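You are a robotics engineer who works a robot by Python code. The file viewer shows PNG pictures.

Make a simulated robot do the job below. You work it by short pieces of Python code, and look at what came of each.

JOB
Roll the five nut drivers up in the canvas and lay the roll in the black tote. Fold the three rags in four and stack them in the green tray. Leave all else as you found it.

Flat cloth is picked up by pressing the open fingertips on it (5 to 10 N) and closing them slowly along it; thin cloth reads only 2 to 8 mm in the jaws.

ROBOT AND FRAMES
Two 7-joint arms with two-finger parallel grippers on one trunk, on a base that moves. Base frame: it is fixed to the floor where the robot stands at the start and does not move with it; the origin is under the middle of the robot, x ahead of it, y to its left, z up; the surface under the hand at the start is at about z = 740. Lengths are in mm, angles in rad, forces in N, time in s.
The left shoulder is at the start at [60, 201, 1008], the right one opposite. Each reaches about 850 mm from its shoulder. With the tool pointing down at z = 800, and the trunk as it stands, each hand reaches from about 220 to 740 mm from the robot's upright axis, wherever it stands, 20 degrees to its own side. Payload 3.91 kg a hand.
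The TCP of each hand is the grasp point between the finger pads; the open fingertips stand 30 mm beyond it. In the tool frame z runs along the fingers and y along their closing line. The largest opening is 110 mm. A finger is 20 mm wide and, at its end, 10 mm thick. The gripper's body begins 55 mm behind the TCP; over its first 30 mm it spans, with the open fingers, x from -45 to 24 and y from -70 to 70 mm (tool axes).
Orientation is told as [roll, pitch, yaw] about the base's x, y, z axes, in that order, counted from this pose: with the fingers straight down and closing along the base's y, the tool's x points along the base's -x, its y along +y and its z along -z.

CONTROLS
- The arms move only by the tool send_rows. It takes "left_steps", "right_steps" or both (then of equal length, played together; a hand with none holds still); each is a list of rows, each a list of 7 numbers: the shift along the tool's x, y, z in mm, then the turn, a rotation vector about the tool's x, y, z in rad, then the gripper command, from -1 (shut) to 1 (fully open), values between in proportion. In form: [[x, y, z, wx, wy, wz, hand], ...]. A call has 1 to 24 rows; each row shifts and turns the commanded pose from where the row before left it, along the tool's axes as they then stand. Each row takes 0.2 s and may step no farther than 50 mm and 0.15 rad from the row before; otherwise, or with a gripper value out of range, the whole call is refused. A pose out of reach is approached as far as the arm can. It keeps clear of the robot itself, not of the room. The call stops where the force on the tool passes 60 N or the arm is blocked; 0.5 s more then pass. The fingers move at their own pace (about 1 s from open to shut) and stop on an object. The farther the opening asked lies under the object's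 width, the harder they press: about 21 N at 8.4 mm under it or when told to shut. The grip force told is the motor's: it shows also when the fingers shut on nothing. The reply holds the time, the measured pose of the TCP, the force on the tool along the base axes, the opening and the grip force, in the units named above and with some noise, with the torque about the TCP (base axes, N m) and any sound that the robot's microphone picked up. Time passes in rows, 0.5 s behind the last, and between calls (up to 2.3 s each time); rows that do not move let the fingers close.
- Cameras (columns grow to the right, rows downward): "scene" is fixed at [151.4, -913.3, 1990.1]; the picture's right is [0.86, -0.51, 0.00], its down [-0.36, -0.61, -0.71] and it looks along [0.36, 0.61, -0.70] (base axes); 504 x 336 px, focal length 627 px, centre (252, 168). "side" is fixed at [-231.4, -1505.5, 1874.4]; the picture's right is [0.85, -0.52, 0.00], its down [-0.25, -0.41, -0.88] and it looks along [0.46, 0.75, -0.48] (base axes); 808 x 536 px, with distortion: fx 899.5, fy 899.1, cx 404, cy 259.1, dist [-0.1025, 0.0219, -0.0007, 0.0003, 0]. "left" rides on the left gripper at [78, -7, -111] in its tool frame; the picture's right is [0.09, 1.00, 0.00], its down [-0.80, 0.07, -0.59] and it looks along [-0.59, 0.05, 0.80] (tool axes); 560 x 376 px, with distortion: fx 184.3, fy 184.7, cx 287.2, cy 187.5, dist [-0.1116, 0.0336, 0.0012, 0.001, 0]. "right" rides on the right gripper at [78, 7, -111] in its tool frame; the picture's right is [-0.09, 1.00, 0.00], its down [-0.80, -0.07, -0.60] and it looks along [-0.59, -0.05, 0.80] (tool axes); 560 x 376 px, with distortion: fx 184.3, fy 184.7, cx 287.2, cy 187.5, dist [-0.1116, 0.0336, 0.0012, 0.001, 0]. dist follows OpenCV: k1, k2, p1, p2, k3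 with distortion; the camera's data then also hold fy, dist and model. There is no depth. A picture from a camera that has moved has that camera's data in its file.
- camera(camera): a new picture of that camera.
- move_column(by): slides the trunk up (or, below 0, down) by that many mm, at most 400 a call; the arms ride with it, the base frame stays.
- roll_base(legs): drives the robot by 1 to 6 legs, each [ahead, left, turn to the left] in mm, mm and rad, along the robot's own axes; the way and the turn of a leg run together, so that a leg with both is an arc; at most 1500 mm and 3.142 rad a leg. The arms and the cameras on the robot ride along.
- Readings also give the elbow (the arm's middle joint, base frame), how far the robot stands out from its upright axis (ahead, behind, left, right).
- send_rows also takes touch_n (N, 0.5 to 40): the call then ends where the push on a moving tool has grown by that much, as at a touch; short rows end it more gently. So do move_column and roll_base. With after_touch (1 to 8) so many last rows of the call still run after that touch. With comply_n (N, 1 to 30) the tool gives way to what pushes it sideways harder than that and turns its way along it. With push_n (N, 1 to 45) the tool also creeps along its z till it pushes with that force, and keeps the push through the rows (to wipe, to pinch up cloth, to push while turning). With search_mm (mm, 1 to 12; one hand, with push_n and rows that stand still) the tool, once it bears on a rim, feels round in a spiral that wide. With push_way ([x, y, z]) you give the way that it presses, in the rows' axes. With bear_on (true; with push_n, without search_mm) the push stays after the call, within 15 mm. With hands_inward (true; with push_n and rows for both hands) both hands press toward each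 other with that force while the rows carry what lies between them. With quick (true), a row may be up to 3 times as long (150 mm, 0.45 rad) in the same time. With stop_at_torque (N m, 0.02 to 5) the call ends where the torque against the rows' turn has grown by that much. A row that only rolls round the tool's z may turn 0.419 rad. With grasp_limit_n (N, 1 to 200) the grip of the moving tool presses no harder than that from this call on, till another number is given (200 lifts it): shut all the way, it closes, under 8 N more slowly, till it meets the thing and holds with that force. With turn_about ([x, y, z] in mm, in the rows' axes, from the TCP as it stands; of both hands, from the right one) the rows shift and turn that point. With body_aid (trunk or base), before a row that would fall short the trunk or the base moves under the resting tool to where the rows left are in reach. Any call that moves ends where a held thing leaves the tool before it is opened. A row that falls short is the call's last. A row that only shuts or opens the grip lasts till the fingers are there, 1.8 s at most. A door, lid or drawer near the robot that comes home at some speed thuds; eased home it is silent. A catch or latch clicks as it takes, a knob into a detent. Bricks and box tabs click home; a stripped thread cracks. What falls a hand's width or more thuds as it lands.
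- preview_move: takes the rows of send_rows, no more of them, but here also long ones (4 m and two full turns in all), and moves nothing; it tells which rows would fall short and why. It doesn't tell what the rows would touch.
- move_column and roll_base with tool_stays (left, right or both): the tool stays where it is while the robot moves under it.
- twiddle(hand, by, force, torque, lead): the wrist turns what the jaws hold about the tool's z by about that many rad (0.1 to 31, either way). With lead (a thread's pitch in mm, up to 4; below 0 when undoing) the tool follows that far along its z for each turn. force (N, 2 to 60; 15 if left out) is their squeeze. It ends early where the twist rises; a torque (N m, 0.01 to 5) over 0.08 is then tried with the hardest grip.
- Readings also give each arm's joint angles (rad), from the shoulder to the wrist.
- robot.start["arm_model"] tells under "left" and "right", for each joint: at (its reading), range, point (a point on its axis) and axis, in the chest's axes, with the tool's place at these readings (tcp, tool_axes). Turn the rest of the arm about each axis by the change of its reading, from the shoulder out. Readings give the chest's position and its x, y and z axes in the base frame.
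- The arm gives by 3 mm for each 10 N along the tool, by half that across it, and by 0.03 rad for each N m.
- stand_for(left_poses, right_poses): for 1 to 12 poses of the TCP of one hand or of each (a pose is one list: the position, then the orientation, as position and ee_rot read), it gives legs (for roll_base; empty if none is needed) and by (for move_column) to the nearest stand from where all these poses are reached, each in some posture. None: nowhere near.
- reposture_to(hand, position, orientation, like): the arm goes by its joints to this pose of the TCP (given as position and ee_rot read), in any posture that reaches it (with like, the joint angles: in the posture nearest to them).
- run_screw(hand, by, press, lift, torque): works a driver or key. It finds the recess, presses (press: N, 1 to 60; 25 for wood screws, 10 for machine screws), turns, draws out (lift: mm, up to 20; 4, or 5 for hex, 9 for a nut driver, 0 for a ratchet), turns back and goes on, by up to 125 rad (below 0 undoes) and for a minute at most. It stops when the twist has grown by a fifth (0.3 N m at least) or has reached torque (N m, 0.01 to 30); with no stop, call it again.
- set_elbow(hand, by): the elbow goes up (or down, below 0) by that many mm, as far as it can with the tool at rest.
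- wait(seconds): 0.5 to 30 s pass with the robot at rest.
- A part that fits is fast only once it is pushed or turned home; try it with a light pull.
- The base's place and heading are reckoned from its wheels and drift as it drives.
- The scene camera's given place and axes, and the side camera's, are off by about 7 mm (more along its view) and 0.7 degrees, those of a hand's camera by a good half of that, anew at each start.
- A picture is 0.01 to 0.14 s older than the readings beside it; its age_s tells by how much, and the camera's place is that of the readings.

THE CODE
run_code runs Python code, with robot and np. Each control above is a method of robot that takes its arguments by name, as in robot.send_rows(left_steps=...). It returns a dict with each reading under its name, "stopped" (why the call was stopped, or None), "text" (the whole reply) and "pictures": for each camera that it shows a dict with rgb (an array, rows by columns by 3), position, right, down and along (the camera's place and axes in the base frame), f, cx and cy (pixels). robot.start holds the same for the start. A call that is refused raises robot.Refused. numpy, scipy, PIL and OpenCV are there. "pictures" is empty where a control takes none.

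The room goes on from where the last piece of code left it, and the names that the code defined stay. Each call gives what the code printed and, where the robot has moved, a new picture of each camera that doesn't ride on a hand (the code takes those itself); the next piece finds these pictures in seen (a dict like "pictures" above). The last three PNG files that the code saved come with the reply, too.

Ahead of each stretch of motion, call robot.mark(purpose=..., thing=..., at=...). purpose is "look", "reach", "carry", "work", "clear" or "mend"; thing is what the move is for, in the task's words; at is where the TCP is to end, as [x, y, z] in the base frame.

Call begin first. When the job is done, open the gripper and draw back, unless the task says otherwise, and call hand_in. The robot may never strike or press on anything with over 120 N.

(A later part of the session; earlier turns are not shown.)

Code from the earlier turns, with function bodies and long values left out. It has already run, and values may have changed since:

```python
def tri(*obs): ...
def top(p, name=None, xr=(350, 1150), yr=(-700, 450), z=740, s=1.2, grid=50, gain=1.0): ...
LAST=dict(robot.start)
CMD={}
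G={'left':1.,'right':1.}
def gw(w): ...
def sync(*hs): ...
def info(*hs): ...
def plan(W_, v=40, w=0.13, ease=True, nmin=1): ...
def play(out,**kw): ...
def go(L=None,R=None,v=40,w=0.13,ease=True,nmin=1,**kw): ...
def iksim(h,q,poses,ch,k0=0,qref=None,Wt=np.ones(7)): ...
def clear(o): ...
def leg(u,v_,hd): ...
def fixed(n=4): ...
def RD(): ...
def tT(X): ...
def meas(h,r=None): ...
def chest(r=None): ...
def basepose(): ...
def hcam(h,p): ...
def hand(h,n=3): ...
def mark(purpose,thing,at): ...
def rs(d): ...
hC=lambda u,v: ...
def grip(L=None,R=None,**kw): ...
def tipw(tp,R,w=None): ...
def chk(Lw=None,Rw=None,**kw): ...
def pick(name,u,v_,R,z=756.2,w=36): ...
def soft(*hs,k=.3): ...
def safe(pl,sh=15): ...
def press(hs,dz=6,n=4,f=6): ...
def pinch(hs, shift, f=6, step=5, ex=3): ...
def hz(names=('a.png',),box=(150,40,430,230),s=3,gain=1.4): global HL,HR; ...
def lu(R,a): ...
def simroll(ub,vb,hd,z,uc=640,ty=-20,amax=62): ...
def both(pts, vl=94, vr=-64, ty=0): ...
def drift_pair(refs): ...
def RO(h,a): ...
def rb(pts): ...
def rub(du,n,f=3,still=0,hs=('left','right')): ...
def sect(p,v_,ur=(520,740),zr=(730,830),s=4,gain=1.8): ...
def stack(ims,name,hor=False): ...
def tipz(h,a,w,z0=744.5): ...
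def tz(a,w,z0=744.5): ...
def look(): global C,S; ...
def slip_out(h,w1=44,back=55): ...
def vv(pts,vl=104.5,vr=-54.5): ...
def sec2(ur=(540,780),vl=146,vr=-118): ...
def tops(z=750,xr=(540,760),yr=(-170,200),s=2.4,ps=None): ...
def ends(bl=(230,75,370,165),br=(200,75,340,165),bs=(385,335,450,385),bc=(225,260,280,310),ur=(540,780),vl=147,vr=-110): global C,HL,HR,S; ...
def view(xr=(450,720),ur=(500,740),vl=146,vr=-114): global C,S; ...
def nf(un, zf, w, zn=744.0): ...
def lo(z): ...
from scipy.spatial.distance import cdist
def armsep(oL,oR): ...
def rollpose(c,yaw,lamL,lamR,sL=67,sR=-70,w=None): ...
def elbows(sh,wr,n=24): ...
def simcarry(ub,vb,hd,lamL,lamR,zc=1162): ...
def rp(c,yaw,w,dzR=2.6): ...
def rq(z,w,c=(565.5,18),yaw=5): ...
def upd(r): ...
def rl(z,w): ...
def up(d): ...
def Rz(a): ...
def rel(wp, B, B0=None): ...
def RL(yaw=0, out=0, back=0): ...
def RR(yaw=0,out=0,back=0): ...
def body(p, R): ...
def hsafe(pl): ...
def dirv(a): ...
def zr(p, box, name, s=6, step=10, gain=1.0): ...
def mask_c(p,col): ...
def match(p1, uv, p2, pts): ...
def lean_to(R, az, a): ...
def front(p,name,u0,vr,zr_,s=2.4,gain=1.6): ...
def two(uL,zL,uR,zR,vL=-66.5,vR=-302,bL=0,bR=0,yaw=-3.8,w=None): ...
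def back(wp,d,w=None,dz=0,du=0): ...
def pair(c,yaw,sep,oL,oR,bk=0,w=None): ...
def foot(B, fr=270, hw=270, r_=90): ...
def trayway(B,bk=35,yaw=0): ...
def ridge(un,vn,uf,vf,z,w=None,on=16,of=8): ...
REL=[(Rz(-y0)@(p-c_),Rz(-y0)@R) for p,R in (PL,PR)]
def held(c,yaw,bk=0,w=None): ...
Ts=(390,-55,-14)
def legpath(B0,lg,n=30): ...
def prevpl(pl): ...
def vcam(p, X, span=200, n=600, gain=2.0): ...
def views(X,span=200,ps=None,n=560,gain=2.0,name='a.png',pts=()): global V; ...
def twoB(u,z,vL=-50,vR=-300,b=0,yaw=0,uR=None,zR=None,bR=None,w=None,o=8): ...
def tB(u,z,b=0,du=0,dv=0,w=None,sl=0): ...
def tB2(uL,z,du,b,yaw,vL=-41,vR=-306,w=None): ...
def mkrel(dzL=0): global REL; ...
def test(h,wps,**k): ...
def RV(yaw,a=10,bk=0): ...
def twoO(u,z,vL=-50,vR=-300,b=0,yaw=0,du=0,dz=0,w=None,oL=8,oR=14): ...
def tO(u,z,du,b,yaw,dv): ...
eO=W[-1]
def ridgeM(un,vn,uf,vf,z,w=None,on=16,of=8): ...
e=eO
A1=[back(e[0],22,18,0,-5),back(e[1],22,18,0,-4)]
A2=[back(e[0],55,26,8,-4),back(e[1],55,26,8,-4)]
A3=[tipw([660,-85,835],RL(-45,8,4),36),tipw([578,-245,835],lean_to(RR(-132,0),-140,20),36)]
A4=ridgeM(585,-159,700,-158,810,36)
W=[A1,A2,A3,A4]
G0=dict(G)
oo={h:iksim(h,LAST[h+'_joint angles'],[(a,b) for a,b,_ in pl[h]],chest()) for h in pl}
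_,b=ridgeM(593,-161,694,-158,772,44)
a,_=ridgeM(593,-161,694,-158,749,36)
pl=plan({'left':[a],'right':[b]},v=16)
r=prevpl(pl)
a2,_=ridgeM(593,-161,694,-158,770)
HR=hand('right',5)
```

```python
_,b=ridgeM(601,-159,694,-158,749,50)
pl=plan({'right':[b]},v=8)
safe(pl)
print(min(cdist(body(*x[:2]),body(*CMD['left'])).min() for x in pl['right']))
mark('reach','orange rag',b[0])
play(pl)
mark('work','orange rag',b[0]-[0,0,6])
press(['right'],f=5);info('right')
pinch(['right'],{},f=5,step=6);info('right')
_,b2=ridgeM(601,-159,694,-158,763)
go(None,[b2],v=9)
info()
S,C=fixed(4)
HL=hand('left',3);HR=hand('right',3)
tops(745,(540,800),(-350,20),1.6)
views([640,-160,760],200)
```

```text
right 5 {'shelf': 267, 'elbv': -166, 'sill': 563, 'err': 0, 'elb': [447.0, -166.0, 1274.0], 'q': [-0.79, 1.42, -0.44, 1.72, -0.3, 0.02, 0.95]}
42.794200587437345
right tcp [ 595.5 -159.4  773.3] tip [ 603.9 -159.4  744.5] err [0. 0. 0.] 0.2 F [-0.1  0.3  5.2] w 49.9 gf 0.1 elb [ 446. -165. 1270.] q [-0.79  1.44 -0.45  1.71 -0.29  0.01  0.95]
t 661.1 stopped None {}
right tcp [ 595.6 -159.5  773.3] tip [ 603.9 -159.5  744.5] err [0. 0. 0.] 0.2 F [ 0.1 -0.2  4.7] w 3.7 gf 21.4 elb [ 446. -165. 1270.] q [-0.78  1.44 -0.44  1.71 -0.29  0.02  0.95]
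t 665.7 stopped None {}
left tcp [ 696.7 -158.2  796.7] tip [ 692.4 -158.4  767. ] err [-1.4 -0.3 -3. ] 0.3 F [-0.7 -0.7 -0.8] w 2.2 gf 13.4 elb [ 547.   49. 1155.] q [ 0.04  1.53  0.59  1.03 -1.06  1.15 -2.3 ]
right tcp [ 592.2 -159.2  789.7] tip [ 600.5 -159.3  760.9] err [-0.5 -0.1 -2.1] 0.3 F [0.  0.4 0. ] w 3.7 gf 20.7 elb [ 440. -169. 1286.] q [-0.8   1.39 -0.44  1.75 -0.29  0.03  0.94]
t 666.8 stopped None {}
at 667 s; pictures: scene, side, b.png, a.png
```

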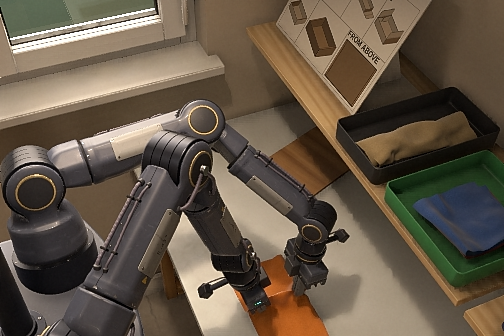

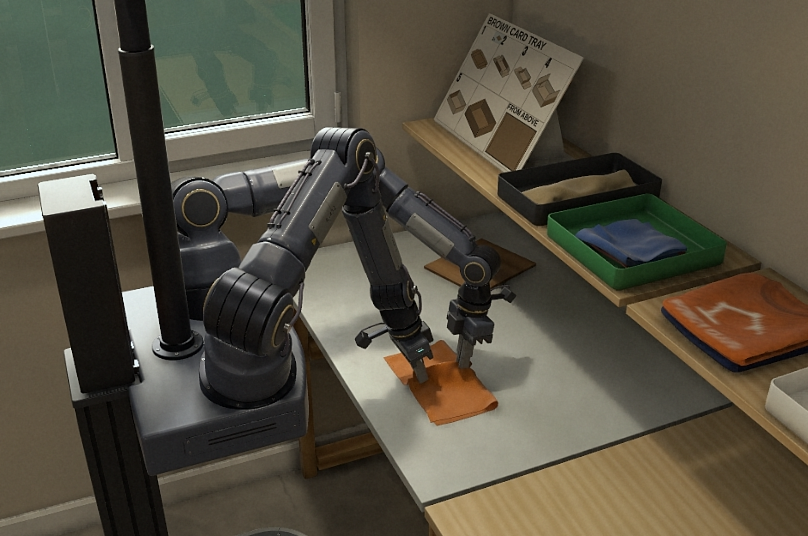

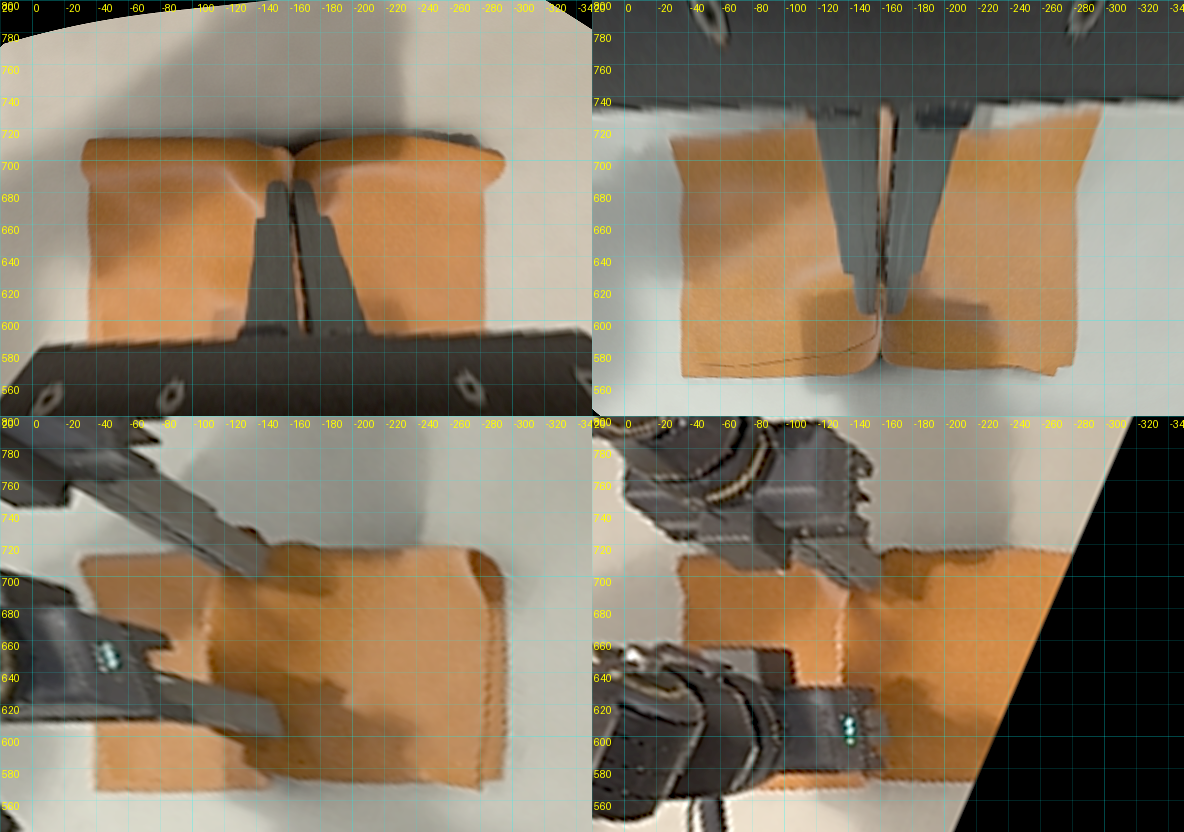

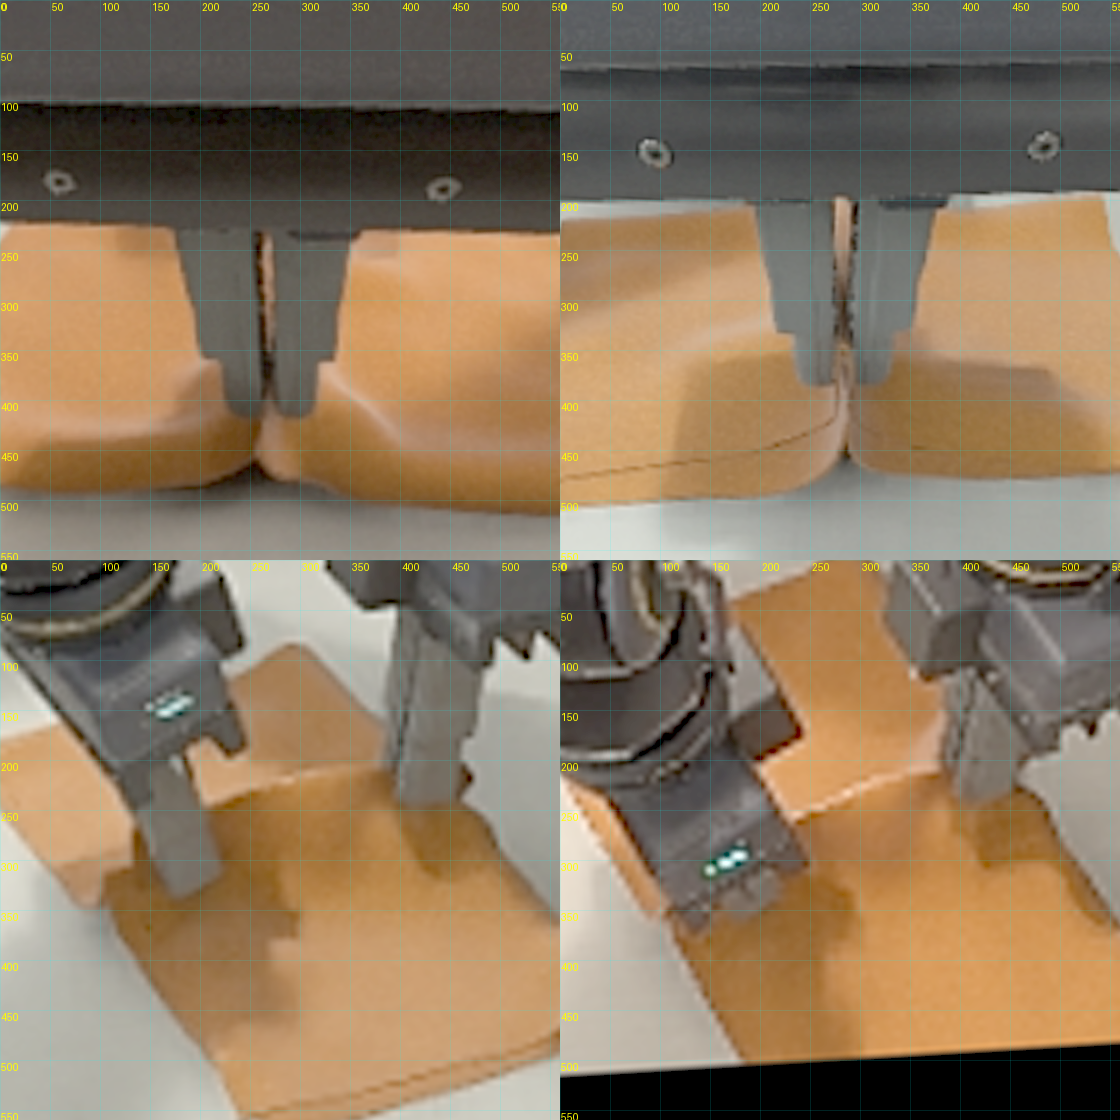

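```python
RELblue=REL
c_,y0=mkrel(+5);y0=(y0+180)%360-180
print(c_,y0,[(p.round(1)) for p,R in REL])
W=[held(c_+[0,0,45],y0),held(c_+[-40,-5,165],y0+5),held([595,-200,1070],-45),held([572,-245,1268],0)]
pl=plan({'left':[a for a,b in W],'right':[b for a,b in W]},v=[14,24,32,32],w=0.11)
safe(pl);hsafe(pl);r=prevpl(pl)
oo={h:iksim(h,LAST[h+'_joint angles'],[(a,b) for a,b,_ in pl[h]],chest()) for h in pl};print('armsep',armsep(oo['left'],oo['right']))
assert 'every row' in r['text'] and len(pl['left'])<=24
mark('carry','orange rag',W[-1][0][0])
play(pl)
info()
S,C=fixed(4)
HL=hand('left',3);HR=hand('right',3)
views([572,-245,1210],300)
front(S,'b.png',572,(-380,-120),(1080,1320),3)
```

```text
[ 647.5 -158.5  769. ] -89.38394009160076 [array([-0.1, 50.7, 35.7]), array([ -0. , -54.8,  22.8])]
left 24 {'shelf': 69, 'elbv': 101, 'sill': 364, 'err': 0, 'elb': [387.0, 74.0, 1432.0], 'q': [-0.32, 0.58, 0.68, 1.14, -0.48, 1.7, -0.62]}
right 24 {'shelf': 260, 'elbv': -172, 'sill': 563, 'err': 0, 'elb': [282.0, -468.0, 1461.0], 'q': [-0.22, 0.22, 0.17, 1.4, -0.1, 1.55, -1.19]}
left hand to shelf+bins 41.0 lowest body z 856.0 max v -55.0
right hand to shelf+bins 217.0 lowest body z 843.0 max v -89.0
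hand-hand 33.0
every row is in reach
armsep 155.04073503316417
left tcp [ 571.1 -193.6 1300.4] tip [ 571.1 -197.8 1270.7] err [-0.8  0.7 -3.3] 0.4 F [-0.7 -0.7  0. ] w 2.2 gf 13.3 elb [ 381.   75. 1434.] q [-0.33  0.56  0.66  1.16 -0.46  1.69 -0.64]
right tcp [ 571.8 -300.  1289. ] tip [ 571.8 -291.7 1260.2] err [-0.2 -0.2 -1.8] 0.2 F [ 0.2  0.1 -0.2] w 3.5 gf 20.7 elb [ 279. -468. 1462.] q [-0.24  0.22  0.13  1.4  -0.09  1.55 -1.2 ]
t 672.7 stopped None {}
at 673 s; pictures: scene, side, a.png, b.png
```

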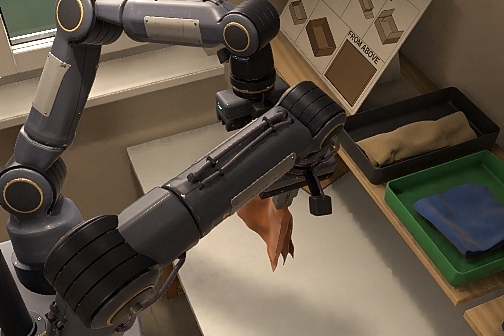

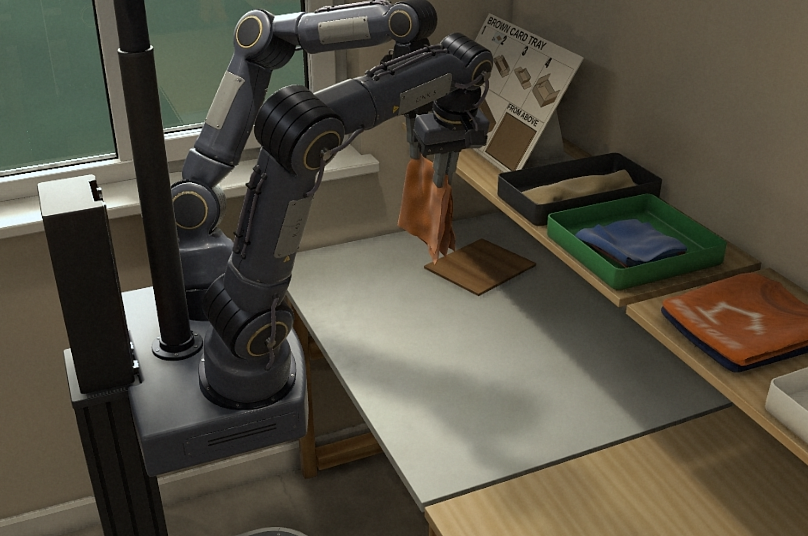

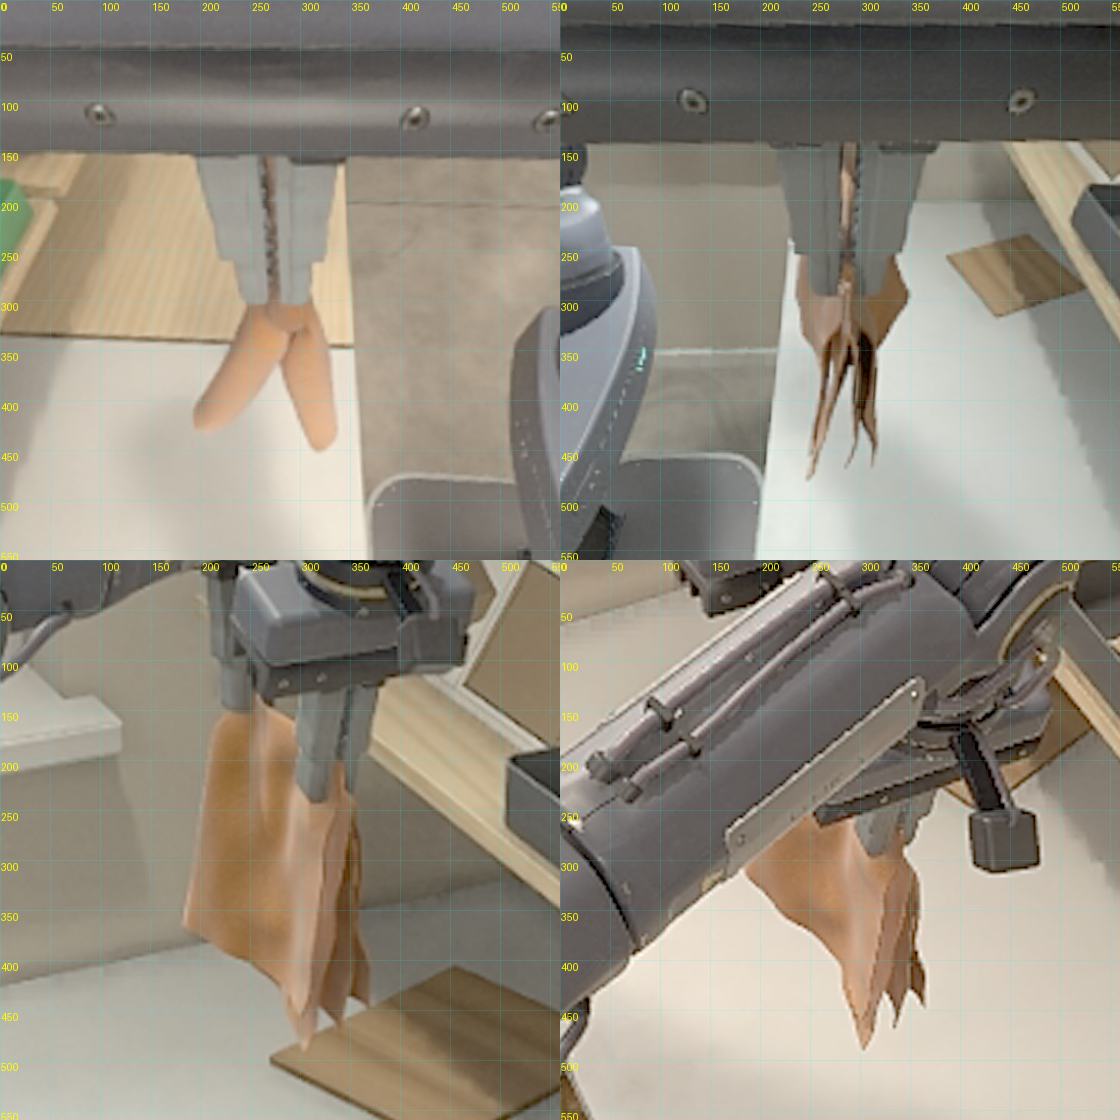

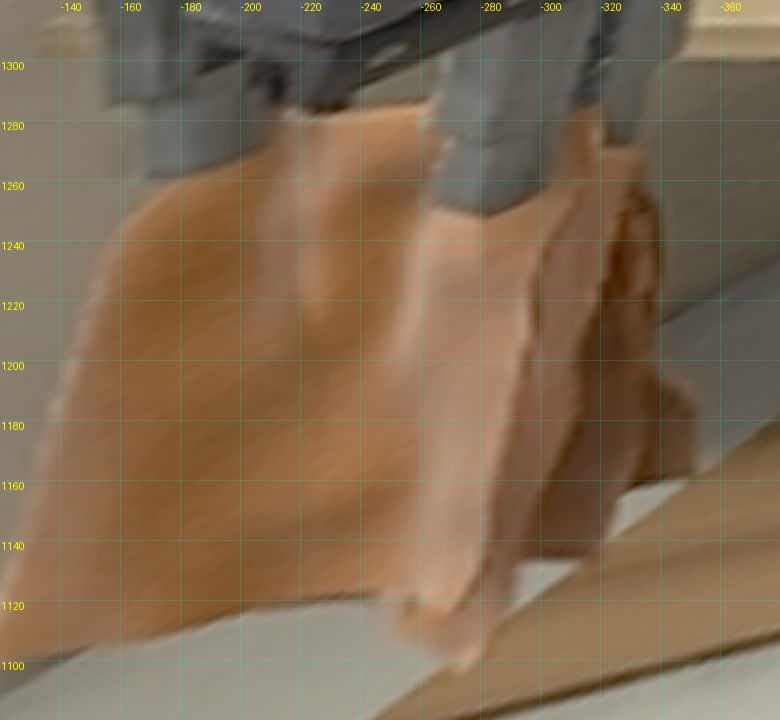

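```python
print('near left',tri((V[0],(322,452)),(V[2],(185,368))))
print('near right',tri((V[1],(248,480)),(V[2],(305,490)),(V[3],(305,490))))
print('far right',tri((V[1],(314,468)),(V[2],(370,445)),(V[3],(365,447))))
mark('carry','orange rag',[790,-180,1300])
upd(robot.roll_base(legs=[leg(*Ts)]));sync()
print(basepose());info()
S,C=fixed(4)
tops(1092,(820,1120),(-470,-170),1.8,ps=(S,C))
W=[held([865,-285,1272],-6,15),held([965,-322,1250],0,36),held([1034,-324,1238],0,38)]
pl=plan({'left':[a for a,b in W],'right':[b for a,b in W]},v=[26,22,16],w=0.1)
r=prevpl(pl)
for h in pl:print(clear(iksim(h,LAST[h+'_joint angles'],[(a,b) for a,b,_ in pl[h]],chest())))
```

```text
near left (array([ 544.3, -179.1, 1132.8]), [0.3, 0.3])
near right (array([ 552.5, -317. , 1122.2]), [0.8, 0.4, 1.0])
far right (array([ 588.6, -318.5, 1141.6]), [0.7, 1.2, 0.9])
(np.float64(392.9713108427174), np.float64(-56.3003320289883), np.float64(-13.813608607779418))
left tcp [ 794.9 -177.8 1299.9] tip [ 793.8 -181.9 1270.2] err [0. 0. 0.] 0.0 F [-0.4 -0.7 -0.1] w 2.2 gf 13.1 elb [ 672.  127. 1434.] q [-0.33  0.56  0.66  1.16 -0.46  1.69 -0.64]
right tcp [ 770.6 -281.  1288.4] tip [ 772.5 -272.9 1259.6] err [0. 0. 0.] 0.0 F [0.3 0.1 0.1] w 3.5 gf 20.2 elb [ 446. -377. 1462.] q [-0.24  0.22  0.13  1.4  -0.09  1.55 -1.2 ]
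t 675.4 stopped None {}
every row is in reach
{'shelf': 271, 'elbv': 119, 'sill': 308, 'err': 0, 'elb': [718.0, 13.0, 1375.0], 'q': [-0.5, 0.95, 0.39, 0.74, -1.04, 1.24, -0.57]}
{'shelf': 303, 'elbv': -377, 'sill': 679, 'err': 0, 'elb': [589.0, -400.0, 1392.0], 'q': [-0.02, 0.69, 0.16, 0.87, -0.04, 1.04, -1.88]}
at 677 s; pictures: scene, side, b.png
```

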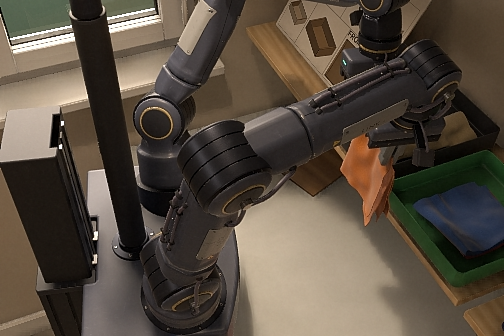

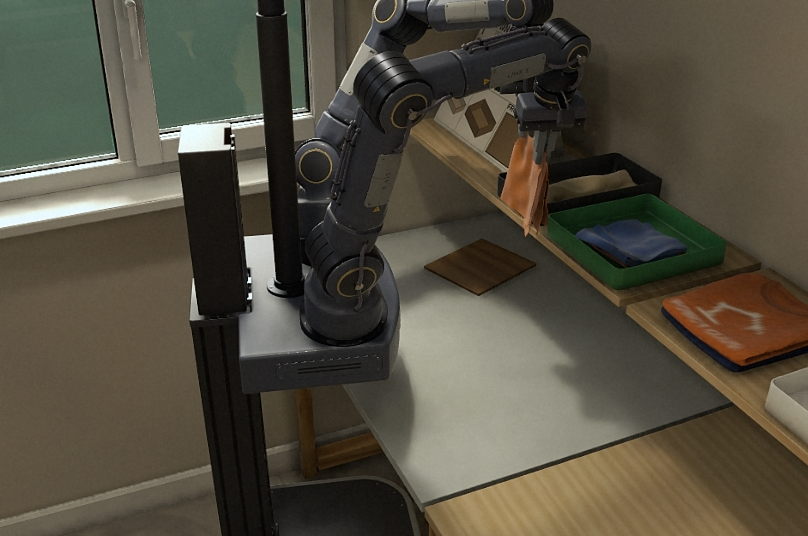

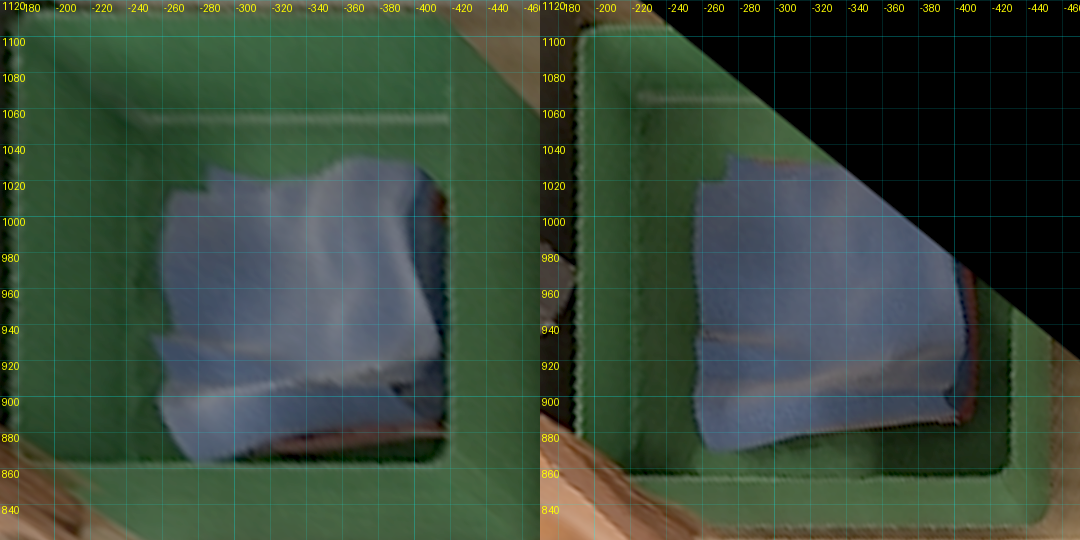

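```python
W=[held([865,-283,1274],-6,15),held([965,-318,1257],0,36),held([1036,-319,1243],0,38)]
pl=plan({'left':[a for a,b in W],'right':[b for a,b in W]},v=[26,22,15],w=0.1)
r=prevpl(pl)
assert 'every row' in r['text']
mark('carry','orange rag',W[-1][0][0])
play(pl)
info()
S,C=fixed(4)
HL=hand('left',3);HR=hand('right',3)
views([1030,-320,1140],320)
```

```text
every row is in reach
left tcp [1013.4 -268.4 1271.4] tip [1031.7 -272.6 1248. ] err [-0.6 -0.1  0.3] 0.1 F [ 0.5 -0.5  0.6] w 2.2 gf 13.4 elb [ 712.   17. 1382.] q [-0.51  0.93  0.35  0.75 -1.01  1.24 -0.58]
right tcp [1021.2 -374.1 1260.7] tip [1039.  -365.7 1238. ] err [-0.7 -0.3 -0.3] 0.2 F [0.2 0.5 0. ] w 3.5 gf 21.0 elb [ 586. -400. 1394.] q [-0.02  0.68  0.18  0.88 -0.06  1.04 -1.86]
t 680.4 stopped None {}
at 681 s; pictures: scene, side, a.png
```

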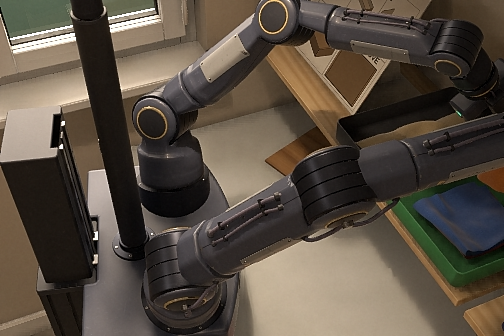

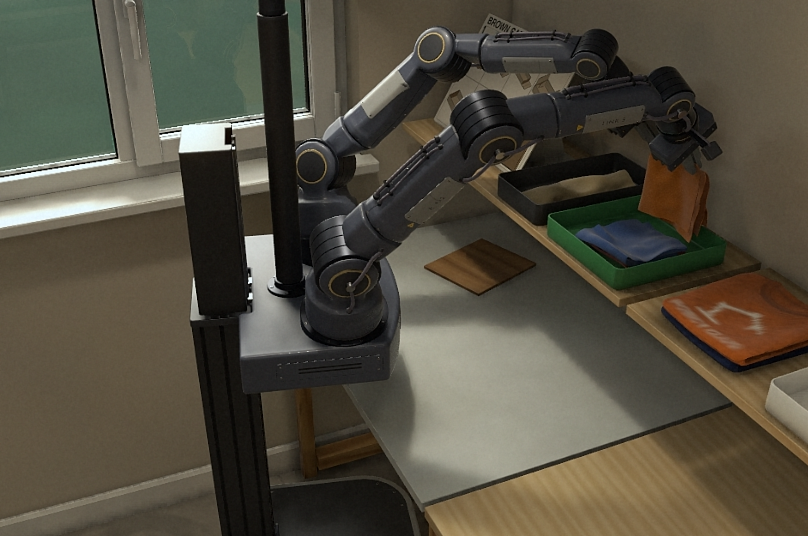

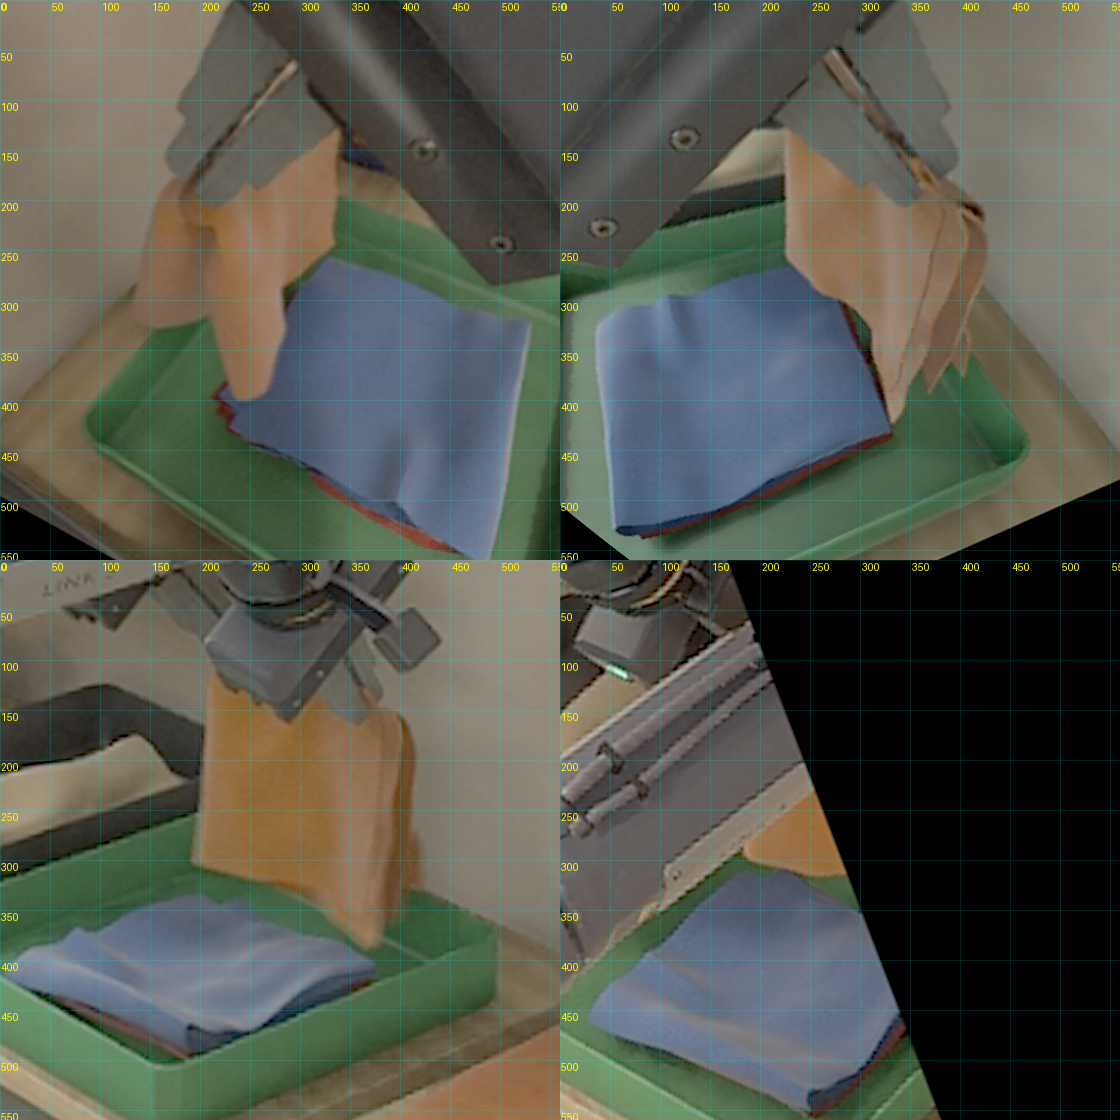

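```python
print('near left',tri((V[0],(250,400)),(V[2],(193,302))))
print('near right',tri((V[1],(333,425)),(V[2],(370,388))))
print('far left',tri((V[0],(140,320)),(V[2],(420,285))))
print('blue far right',tri((V[1],(332,430)),(V[2],(374,410))))
print('blue far left',tri((V[0],(232,425)),(V[3],(185,308))))
print('blue near right',tri((V[1],(58,527)),(V[2],(188,467)),(V[3],(250,532))))
print('blue near left',tri((V[1],(38,325)),(V[2],(5,405)),(V[3],(30,455))))
print('blue ruck',tri((V[0],(395,498)),(V[1],(110,297)),(V[2],(78,368))))
```

```text
near left (array([1014.6, -260.4, 1110. ]), [0.1, 0.1])
near right (array([1032.7, -393. , 1097.6]), [0.2, 0.2])
far left (array([1144.1, -295.6, 1078.9]), [20.4, 20.4])
blue far right (array([1036.4, -390.5, 1081.7]), [1.7, 1.7])
blue far left (array([1024.1, -252.3, 1084.6]), [1.3, 1.3])
blue near right (array([ 895.4, -396.4, 1099. ]), [4.1, 2.0, 2.2])
blue near left (array([ 880.2, -255.2, 1085.2]), [2.1, 0.4, 2.3])
blue ruck (array([ 929.4, -257.2, 1095.4]), [1.8, 2.4, 2.3])
at 681 s; pictures: none, as the robot has not moved
```

```python
W=[held([1035,-319,1221],0,38),held([1020,-319,1211],0,38),held([990,-319,1197],0,37),held([956,-319,1162],0,33),held([931,-319,1128],0,30),held([915,-319,1108],0,28)]
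pl=plan({'left':[a for a,b in W],'right':[b for a,b in W]},v=[10,11,13,14,12,8],w=0.1)
r=prevpl(pl)
assert 'every row' in r['text']
mark('carry','orange rag',W[-1][0][0])
play(pl)
info()
S,C=fixed(4)
HL=hand('left',3);HR=hand('right',3)
views([970,-320,1095],280)
tops(1098,(840,1100),(-450,-190),1.9)
```

```text
every row is in reach
left tcp [ 898.  -268.4 1139.9] tip [ 912.  -272.6 1113.7] err [-0.2 -0.1  0.4] 0.2 F [ 0.5 -0.2  0.8] w 2.2 gf 13.3 elb [ 699.   45. 1403.] q [-0.49  0.82  0.35  1.36 -1.01  1.03 -0.16]
right tcp [ 903.3 -374.2 1128.2] tip [ 916.8 -366.  1102.7] err [-1.  -0.4  0. ] 0.1 F [0.3 0.  0. ] w 3.5 gf 21.1 elb [ 519. -422. 1421.] q [ 0.14  0.47  0.18  1.54 -0.04  0.75 -1.93]
t 685.9 stopped None {}
at 686 s; pictures: scene, side, a.png, b.png
```

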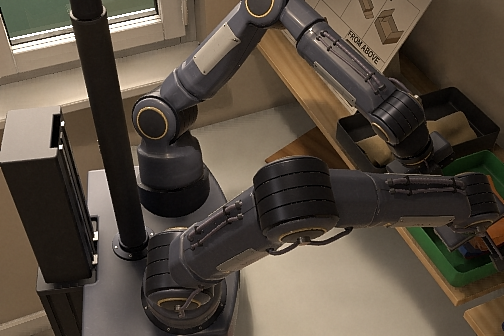

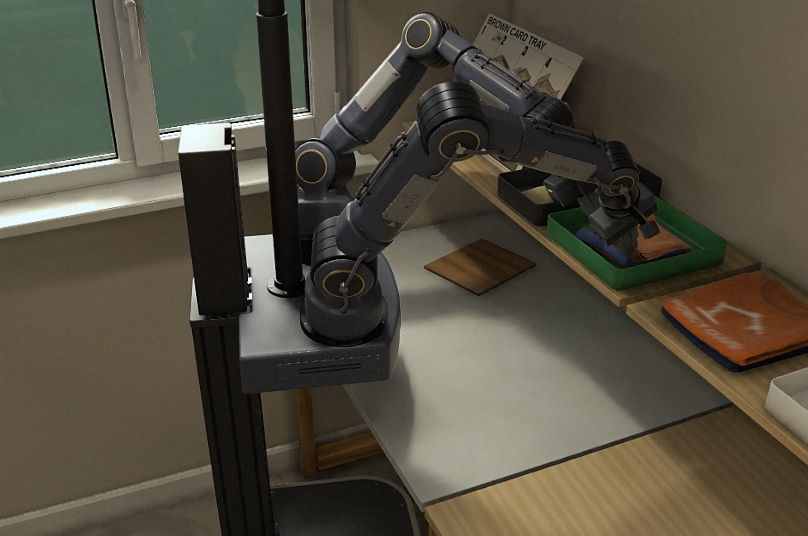

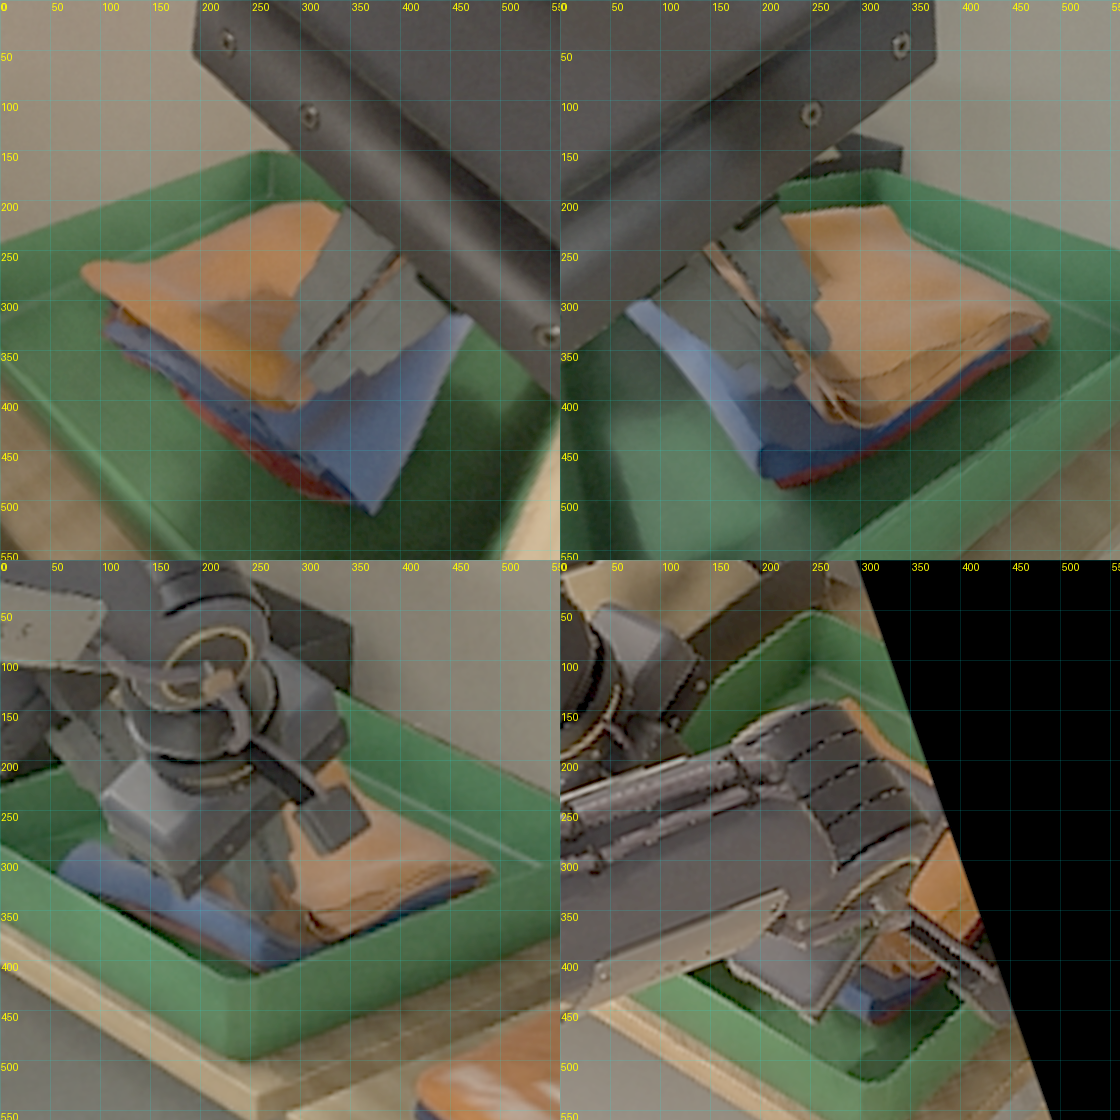

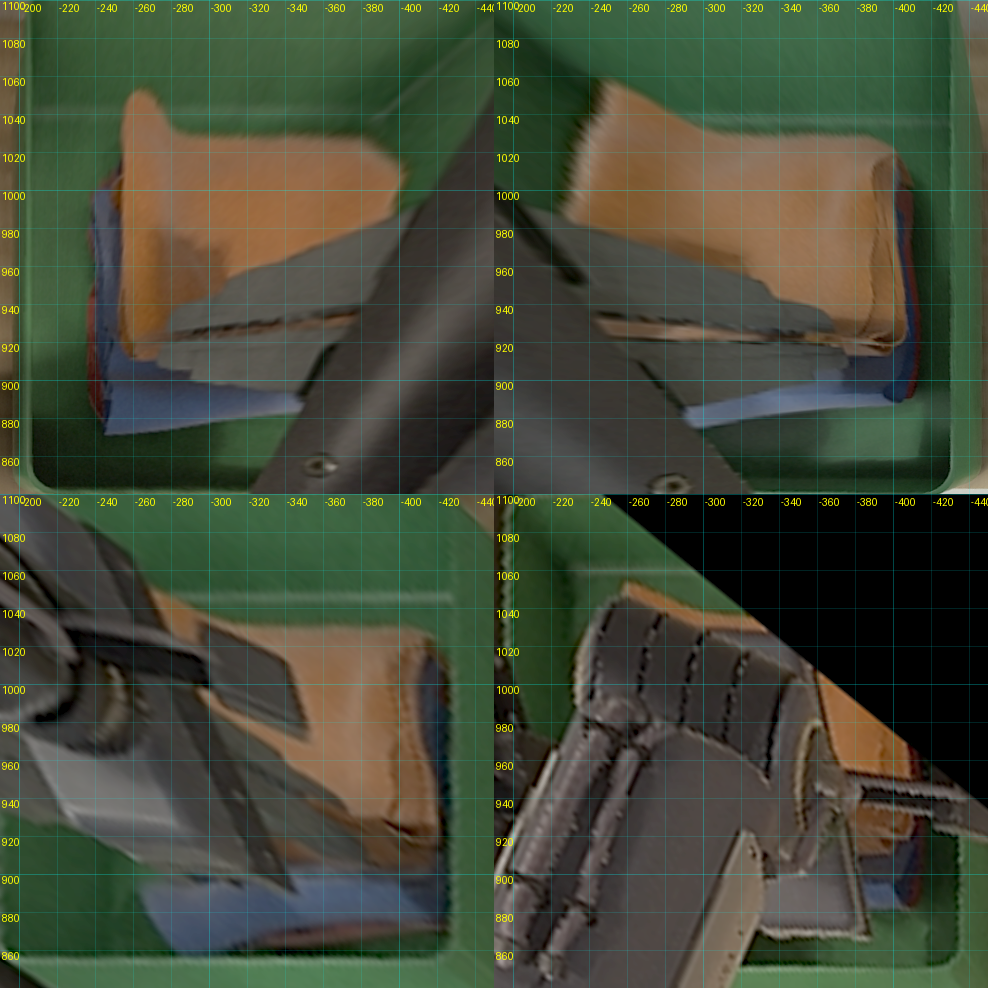

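```python
e=held([911,-318,1103],0,29)
e[0]=(e[0][0]+[-2,0,-4],e[0][1],None)
go([e[0]],[e[1]],v=5)
info()
mark('clear','orange rag',back(e[0],70)[0])
grip(L=16,R=18)
W=[[back(x,20,18,0,-5) for x in e],[back(x,48,18,2,-10) for x in e],[back(x,72,18,15,-5) for x in e]]
pl=plan({'left':[a for a,b in W],'right':[b for a,b in W]},v=[9,14,18],w=0.1)
r=prevpl(pl)
assert 'every row' in r['text']
play(pl)
info()
S,C=fixed(4)
HL=hand('left',4);HR=hand('right',4)
views([970,-320,1095],280)
tops(1098,(840,1100),(-450,-190),1.9)
```

```text
left tcp [ 892.4 -267.4 1130.4] tip [ 906.9 -271.5 1104.4] err [ 0.8 -0.1  0.2] 0.3 F [0.2 0.1 0.8] w 2.2 gf 13.2 elb [ 700.   45. 1403.] q [-0.49  0.82  0.36  1.41 -1.05  1.02 -0.1 ]
right tcp [ 899.9 -373.3 1122.3] tip [ 913.8 -365.  1097.1] err [-0.1 -0.6 -0.7] 0.3 F [0.6 0.1 0.1] w 3.5 gf 20.6 elb [ 516. -424. 1422.] q [ 0.16  0.46  0.19  1.58 -0.02  0.71 -1.95]
t 687.1 stopped None {}
every row is in reach
left tcp [ 851.9 -257.4 1208. ] tip [ 866.3 -261.5 1182. ] err [-0.  -0.1  0.5] 0.3 F [ 0.6 -0.1  0.7] w 16.3 gf 0.0 elb [ 668.   69. 1431.] q [-0.55  0.68  0.42  1.4  -0.96  1.18 -0.15]
right tcp [ 861.4 -393.1 1198.5] tip [ 875.3 -384.8 1173.3] err [-0.  -0.5 -0. ] 0.3 F [ 0.3  0.  -0.1] w 17.6 gf 0.0 elb [ 462. -413. 1444.] q [ 0.19  0.29  0.22  1.55  0.01  0.92 -1.96]
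t 690.0 stopped None {}
at 690 s; pictures: scene, side, a.png, b.png
```

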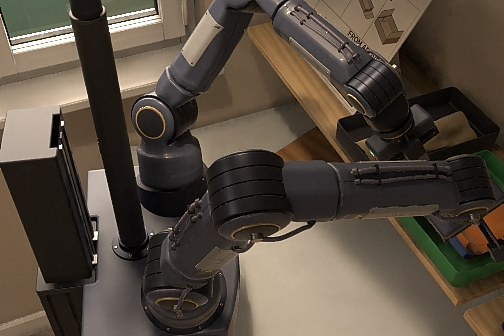

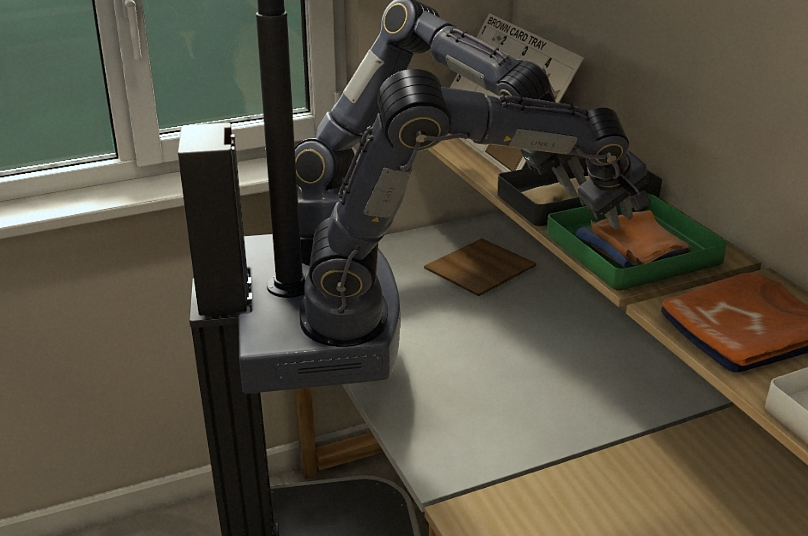

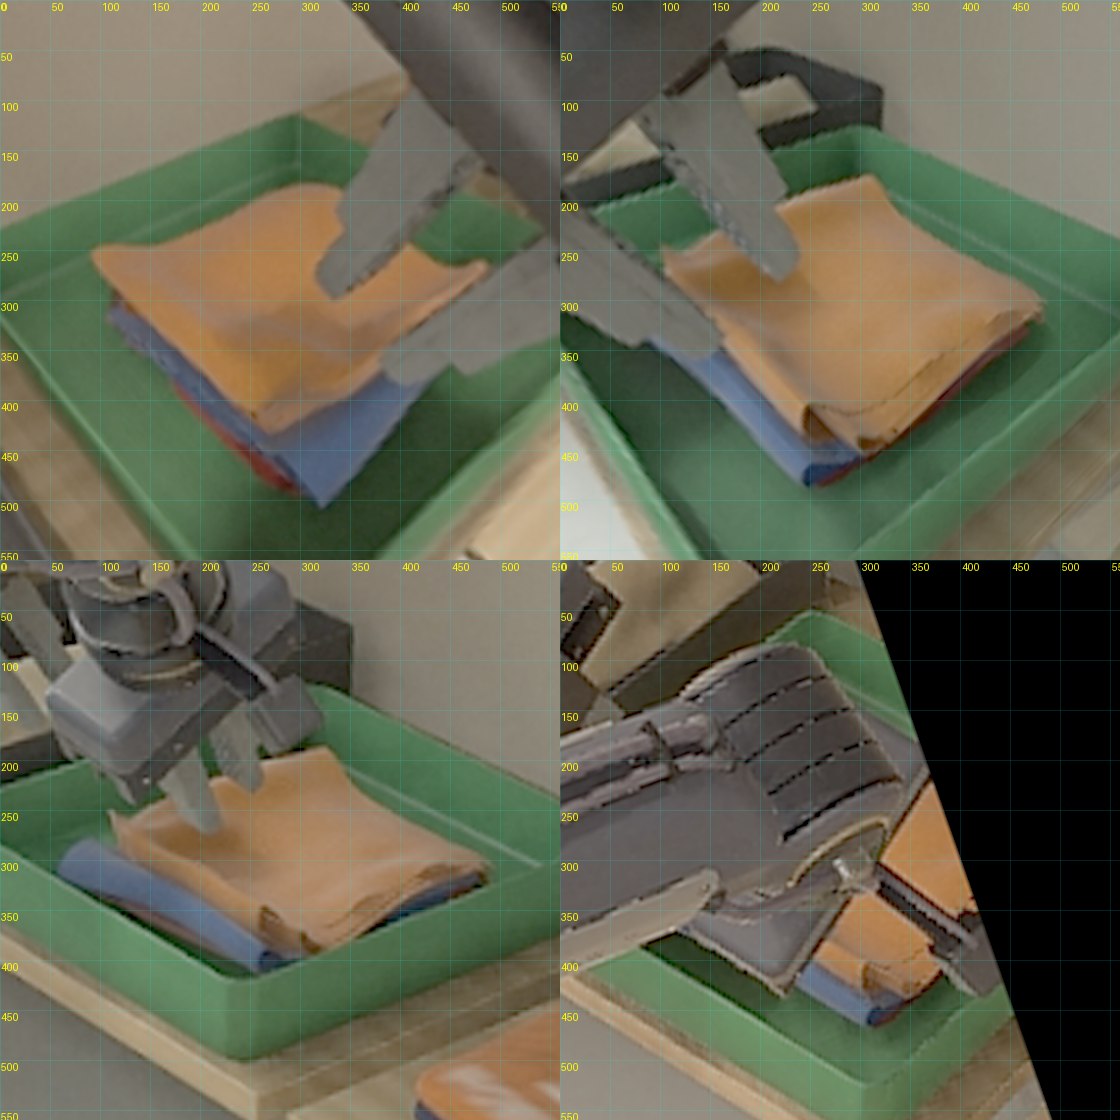

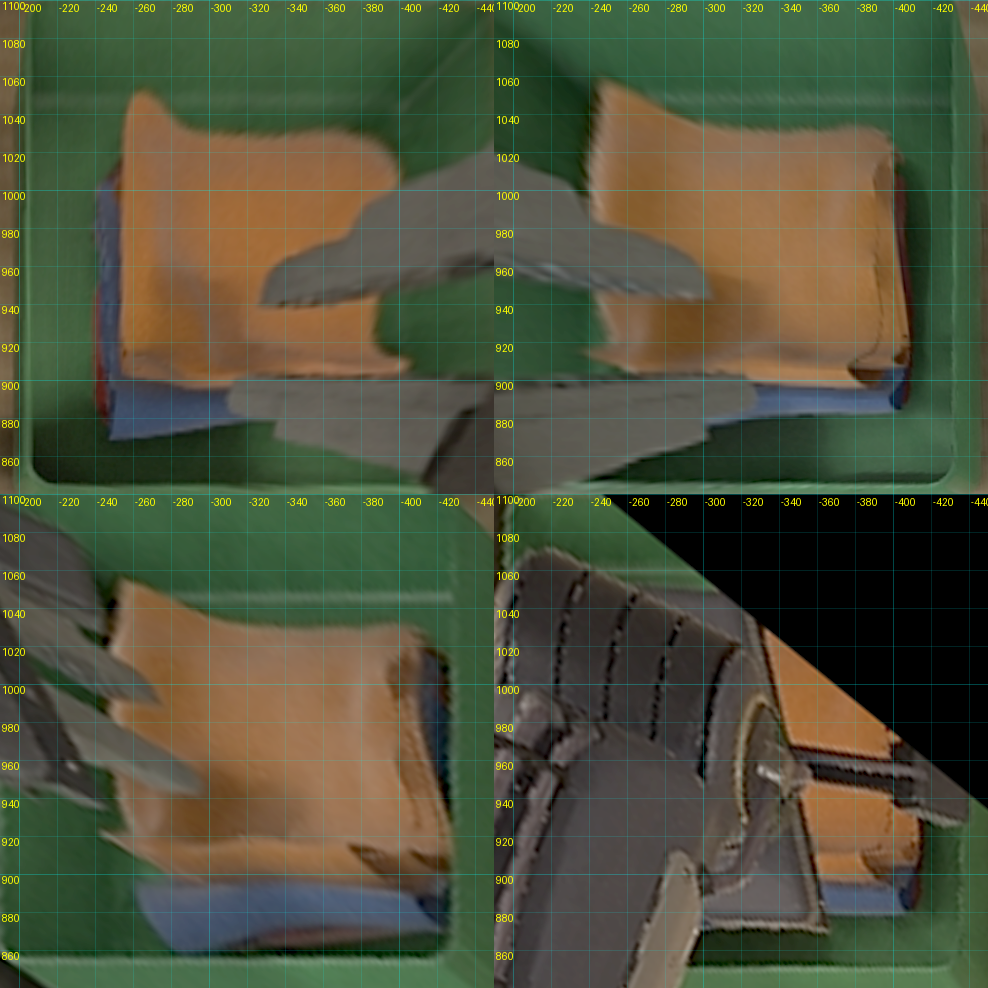

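```python
print('far left',tri((V[0],(100,246)),(V[1],(310,175)),(V[2],(325,186))))
print('near left',tri((V[0],(252,415)),(V[1],(102,245)),(V[2],(110,250))))
print('near right',tri((V[0],(485,263)),(V[1],(247,403)),(V[2],(262,346)),(V[3],(303,403))))
print('far right',tri((V[1],(482,300)),(V[2],(490,308))))
Ra,Rb=RL(0,6,17),RR(0,10,16)
WL=[tipw([975,-265,1165],Ra,0),tipw([1022,-268,1130],Ra,0),tipw([1024,-268,1092],Ra,0)]
WR=[tipw([895,-378,1158],Rb,0),tipw([908,-374,1128],Rb,0),tipw([902,-374,1092],Rb,0)]
pl=plan({'left':WL,'right':WR},v=[24,16,9],w=0.1)
r=prevpl(pl);hsafe(pl)
for h in pl:print(clear(iksim(h,LAST[h+'_joint angles'],[(a,b) for a,b,_ in pl[h]],chest())))
```

```text
far left (array([1044.9, -262.8, 1104.8]), [1.4, 2.7, 2.6])
near left (array([ 911.3, -252.4, 1105.3]), [1.3, 2.4, 3.0])
near right (array([ 900.4, -388. , 1110.5]), [0.5, 3.2, 2.4, 0.9])
far right (array([1054.6, -384.1, 1077.3]), [0.5, 0.5])
every row is in reach
left hand to shelf+bins 0.0 lowest body z 1150.0 max v -140.0
right hand to shelf+bins 0.0 lowest body z 1149.0 max v -344.0
hand-hand 56.0
{'shelf': 198, 'elbv': 65, 'sill': 309, 'err': 0, 'elb': [763.0, 2.0, 1314.0], 'q': [-0.37, 1.15, 0.42, 0.68, -0.84, 1.31, -0.66]}
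{'shelf': 210, 'elbv': -405, 'sill': 680, 'err': 0, 'elb': [543.0, -411.0, 1416.0], 'q': [0.04, 0.54, 0.13, 1.43, -0.23, 0.97, -1.71]}
at 690 s; pictures: scene, side
```

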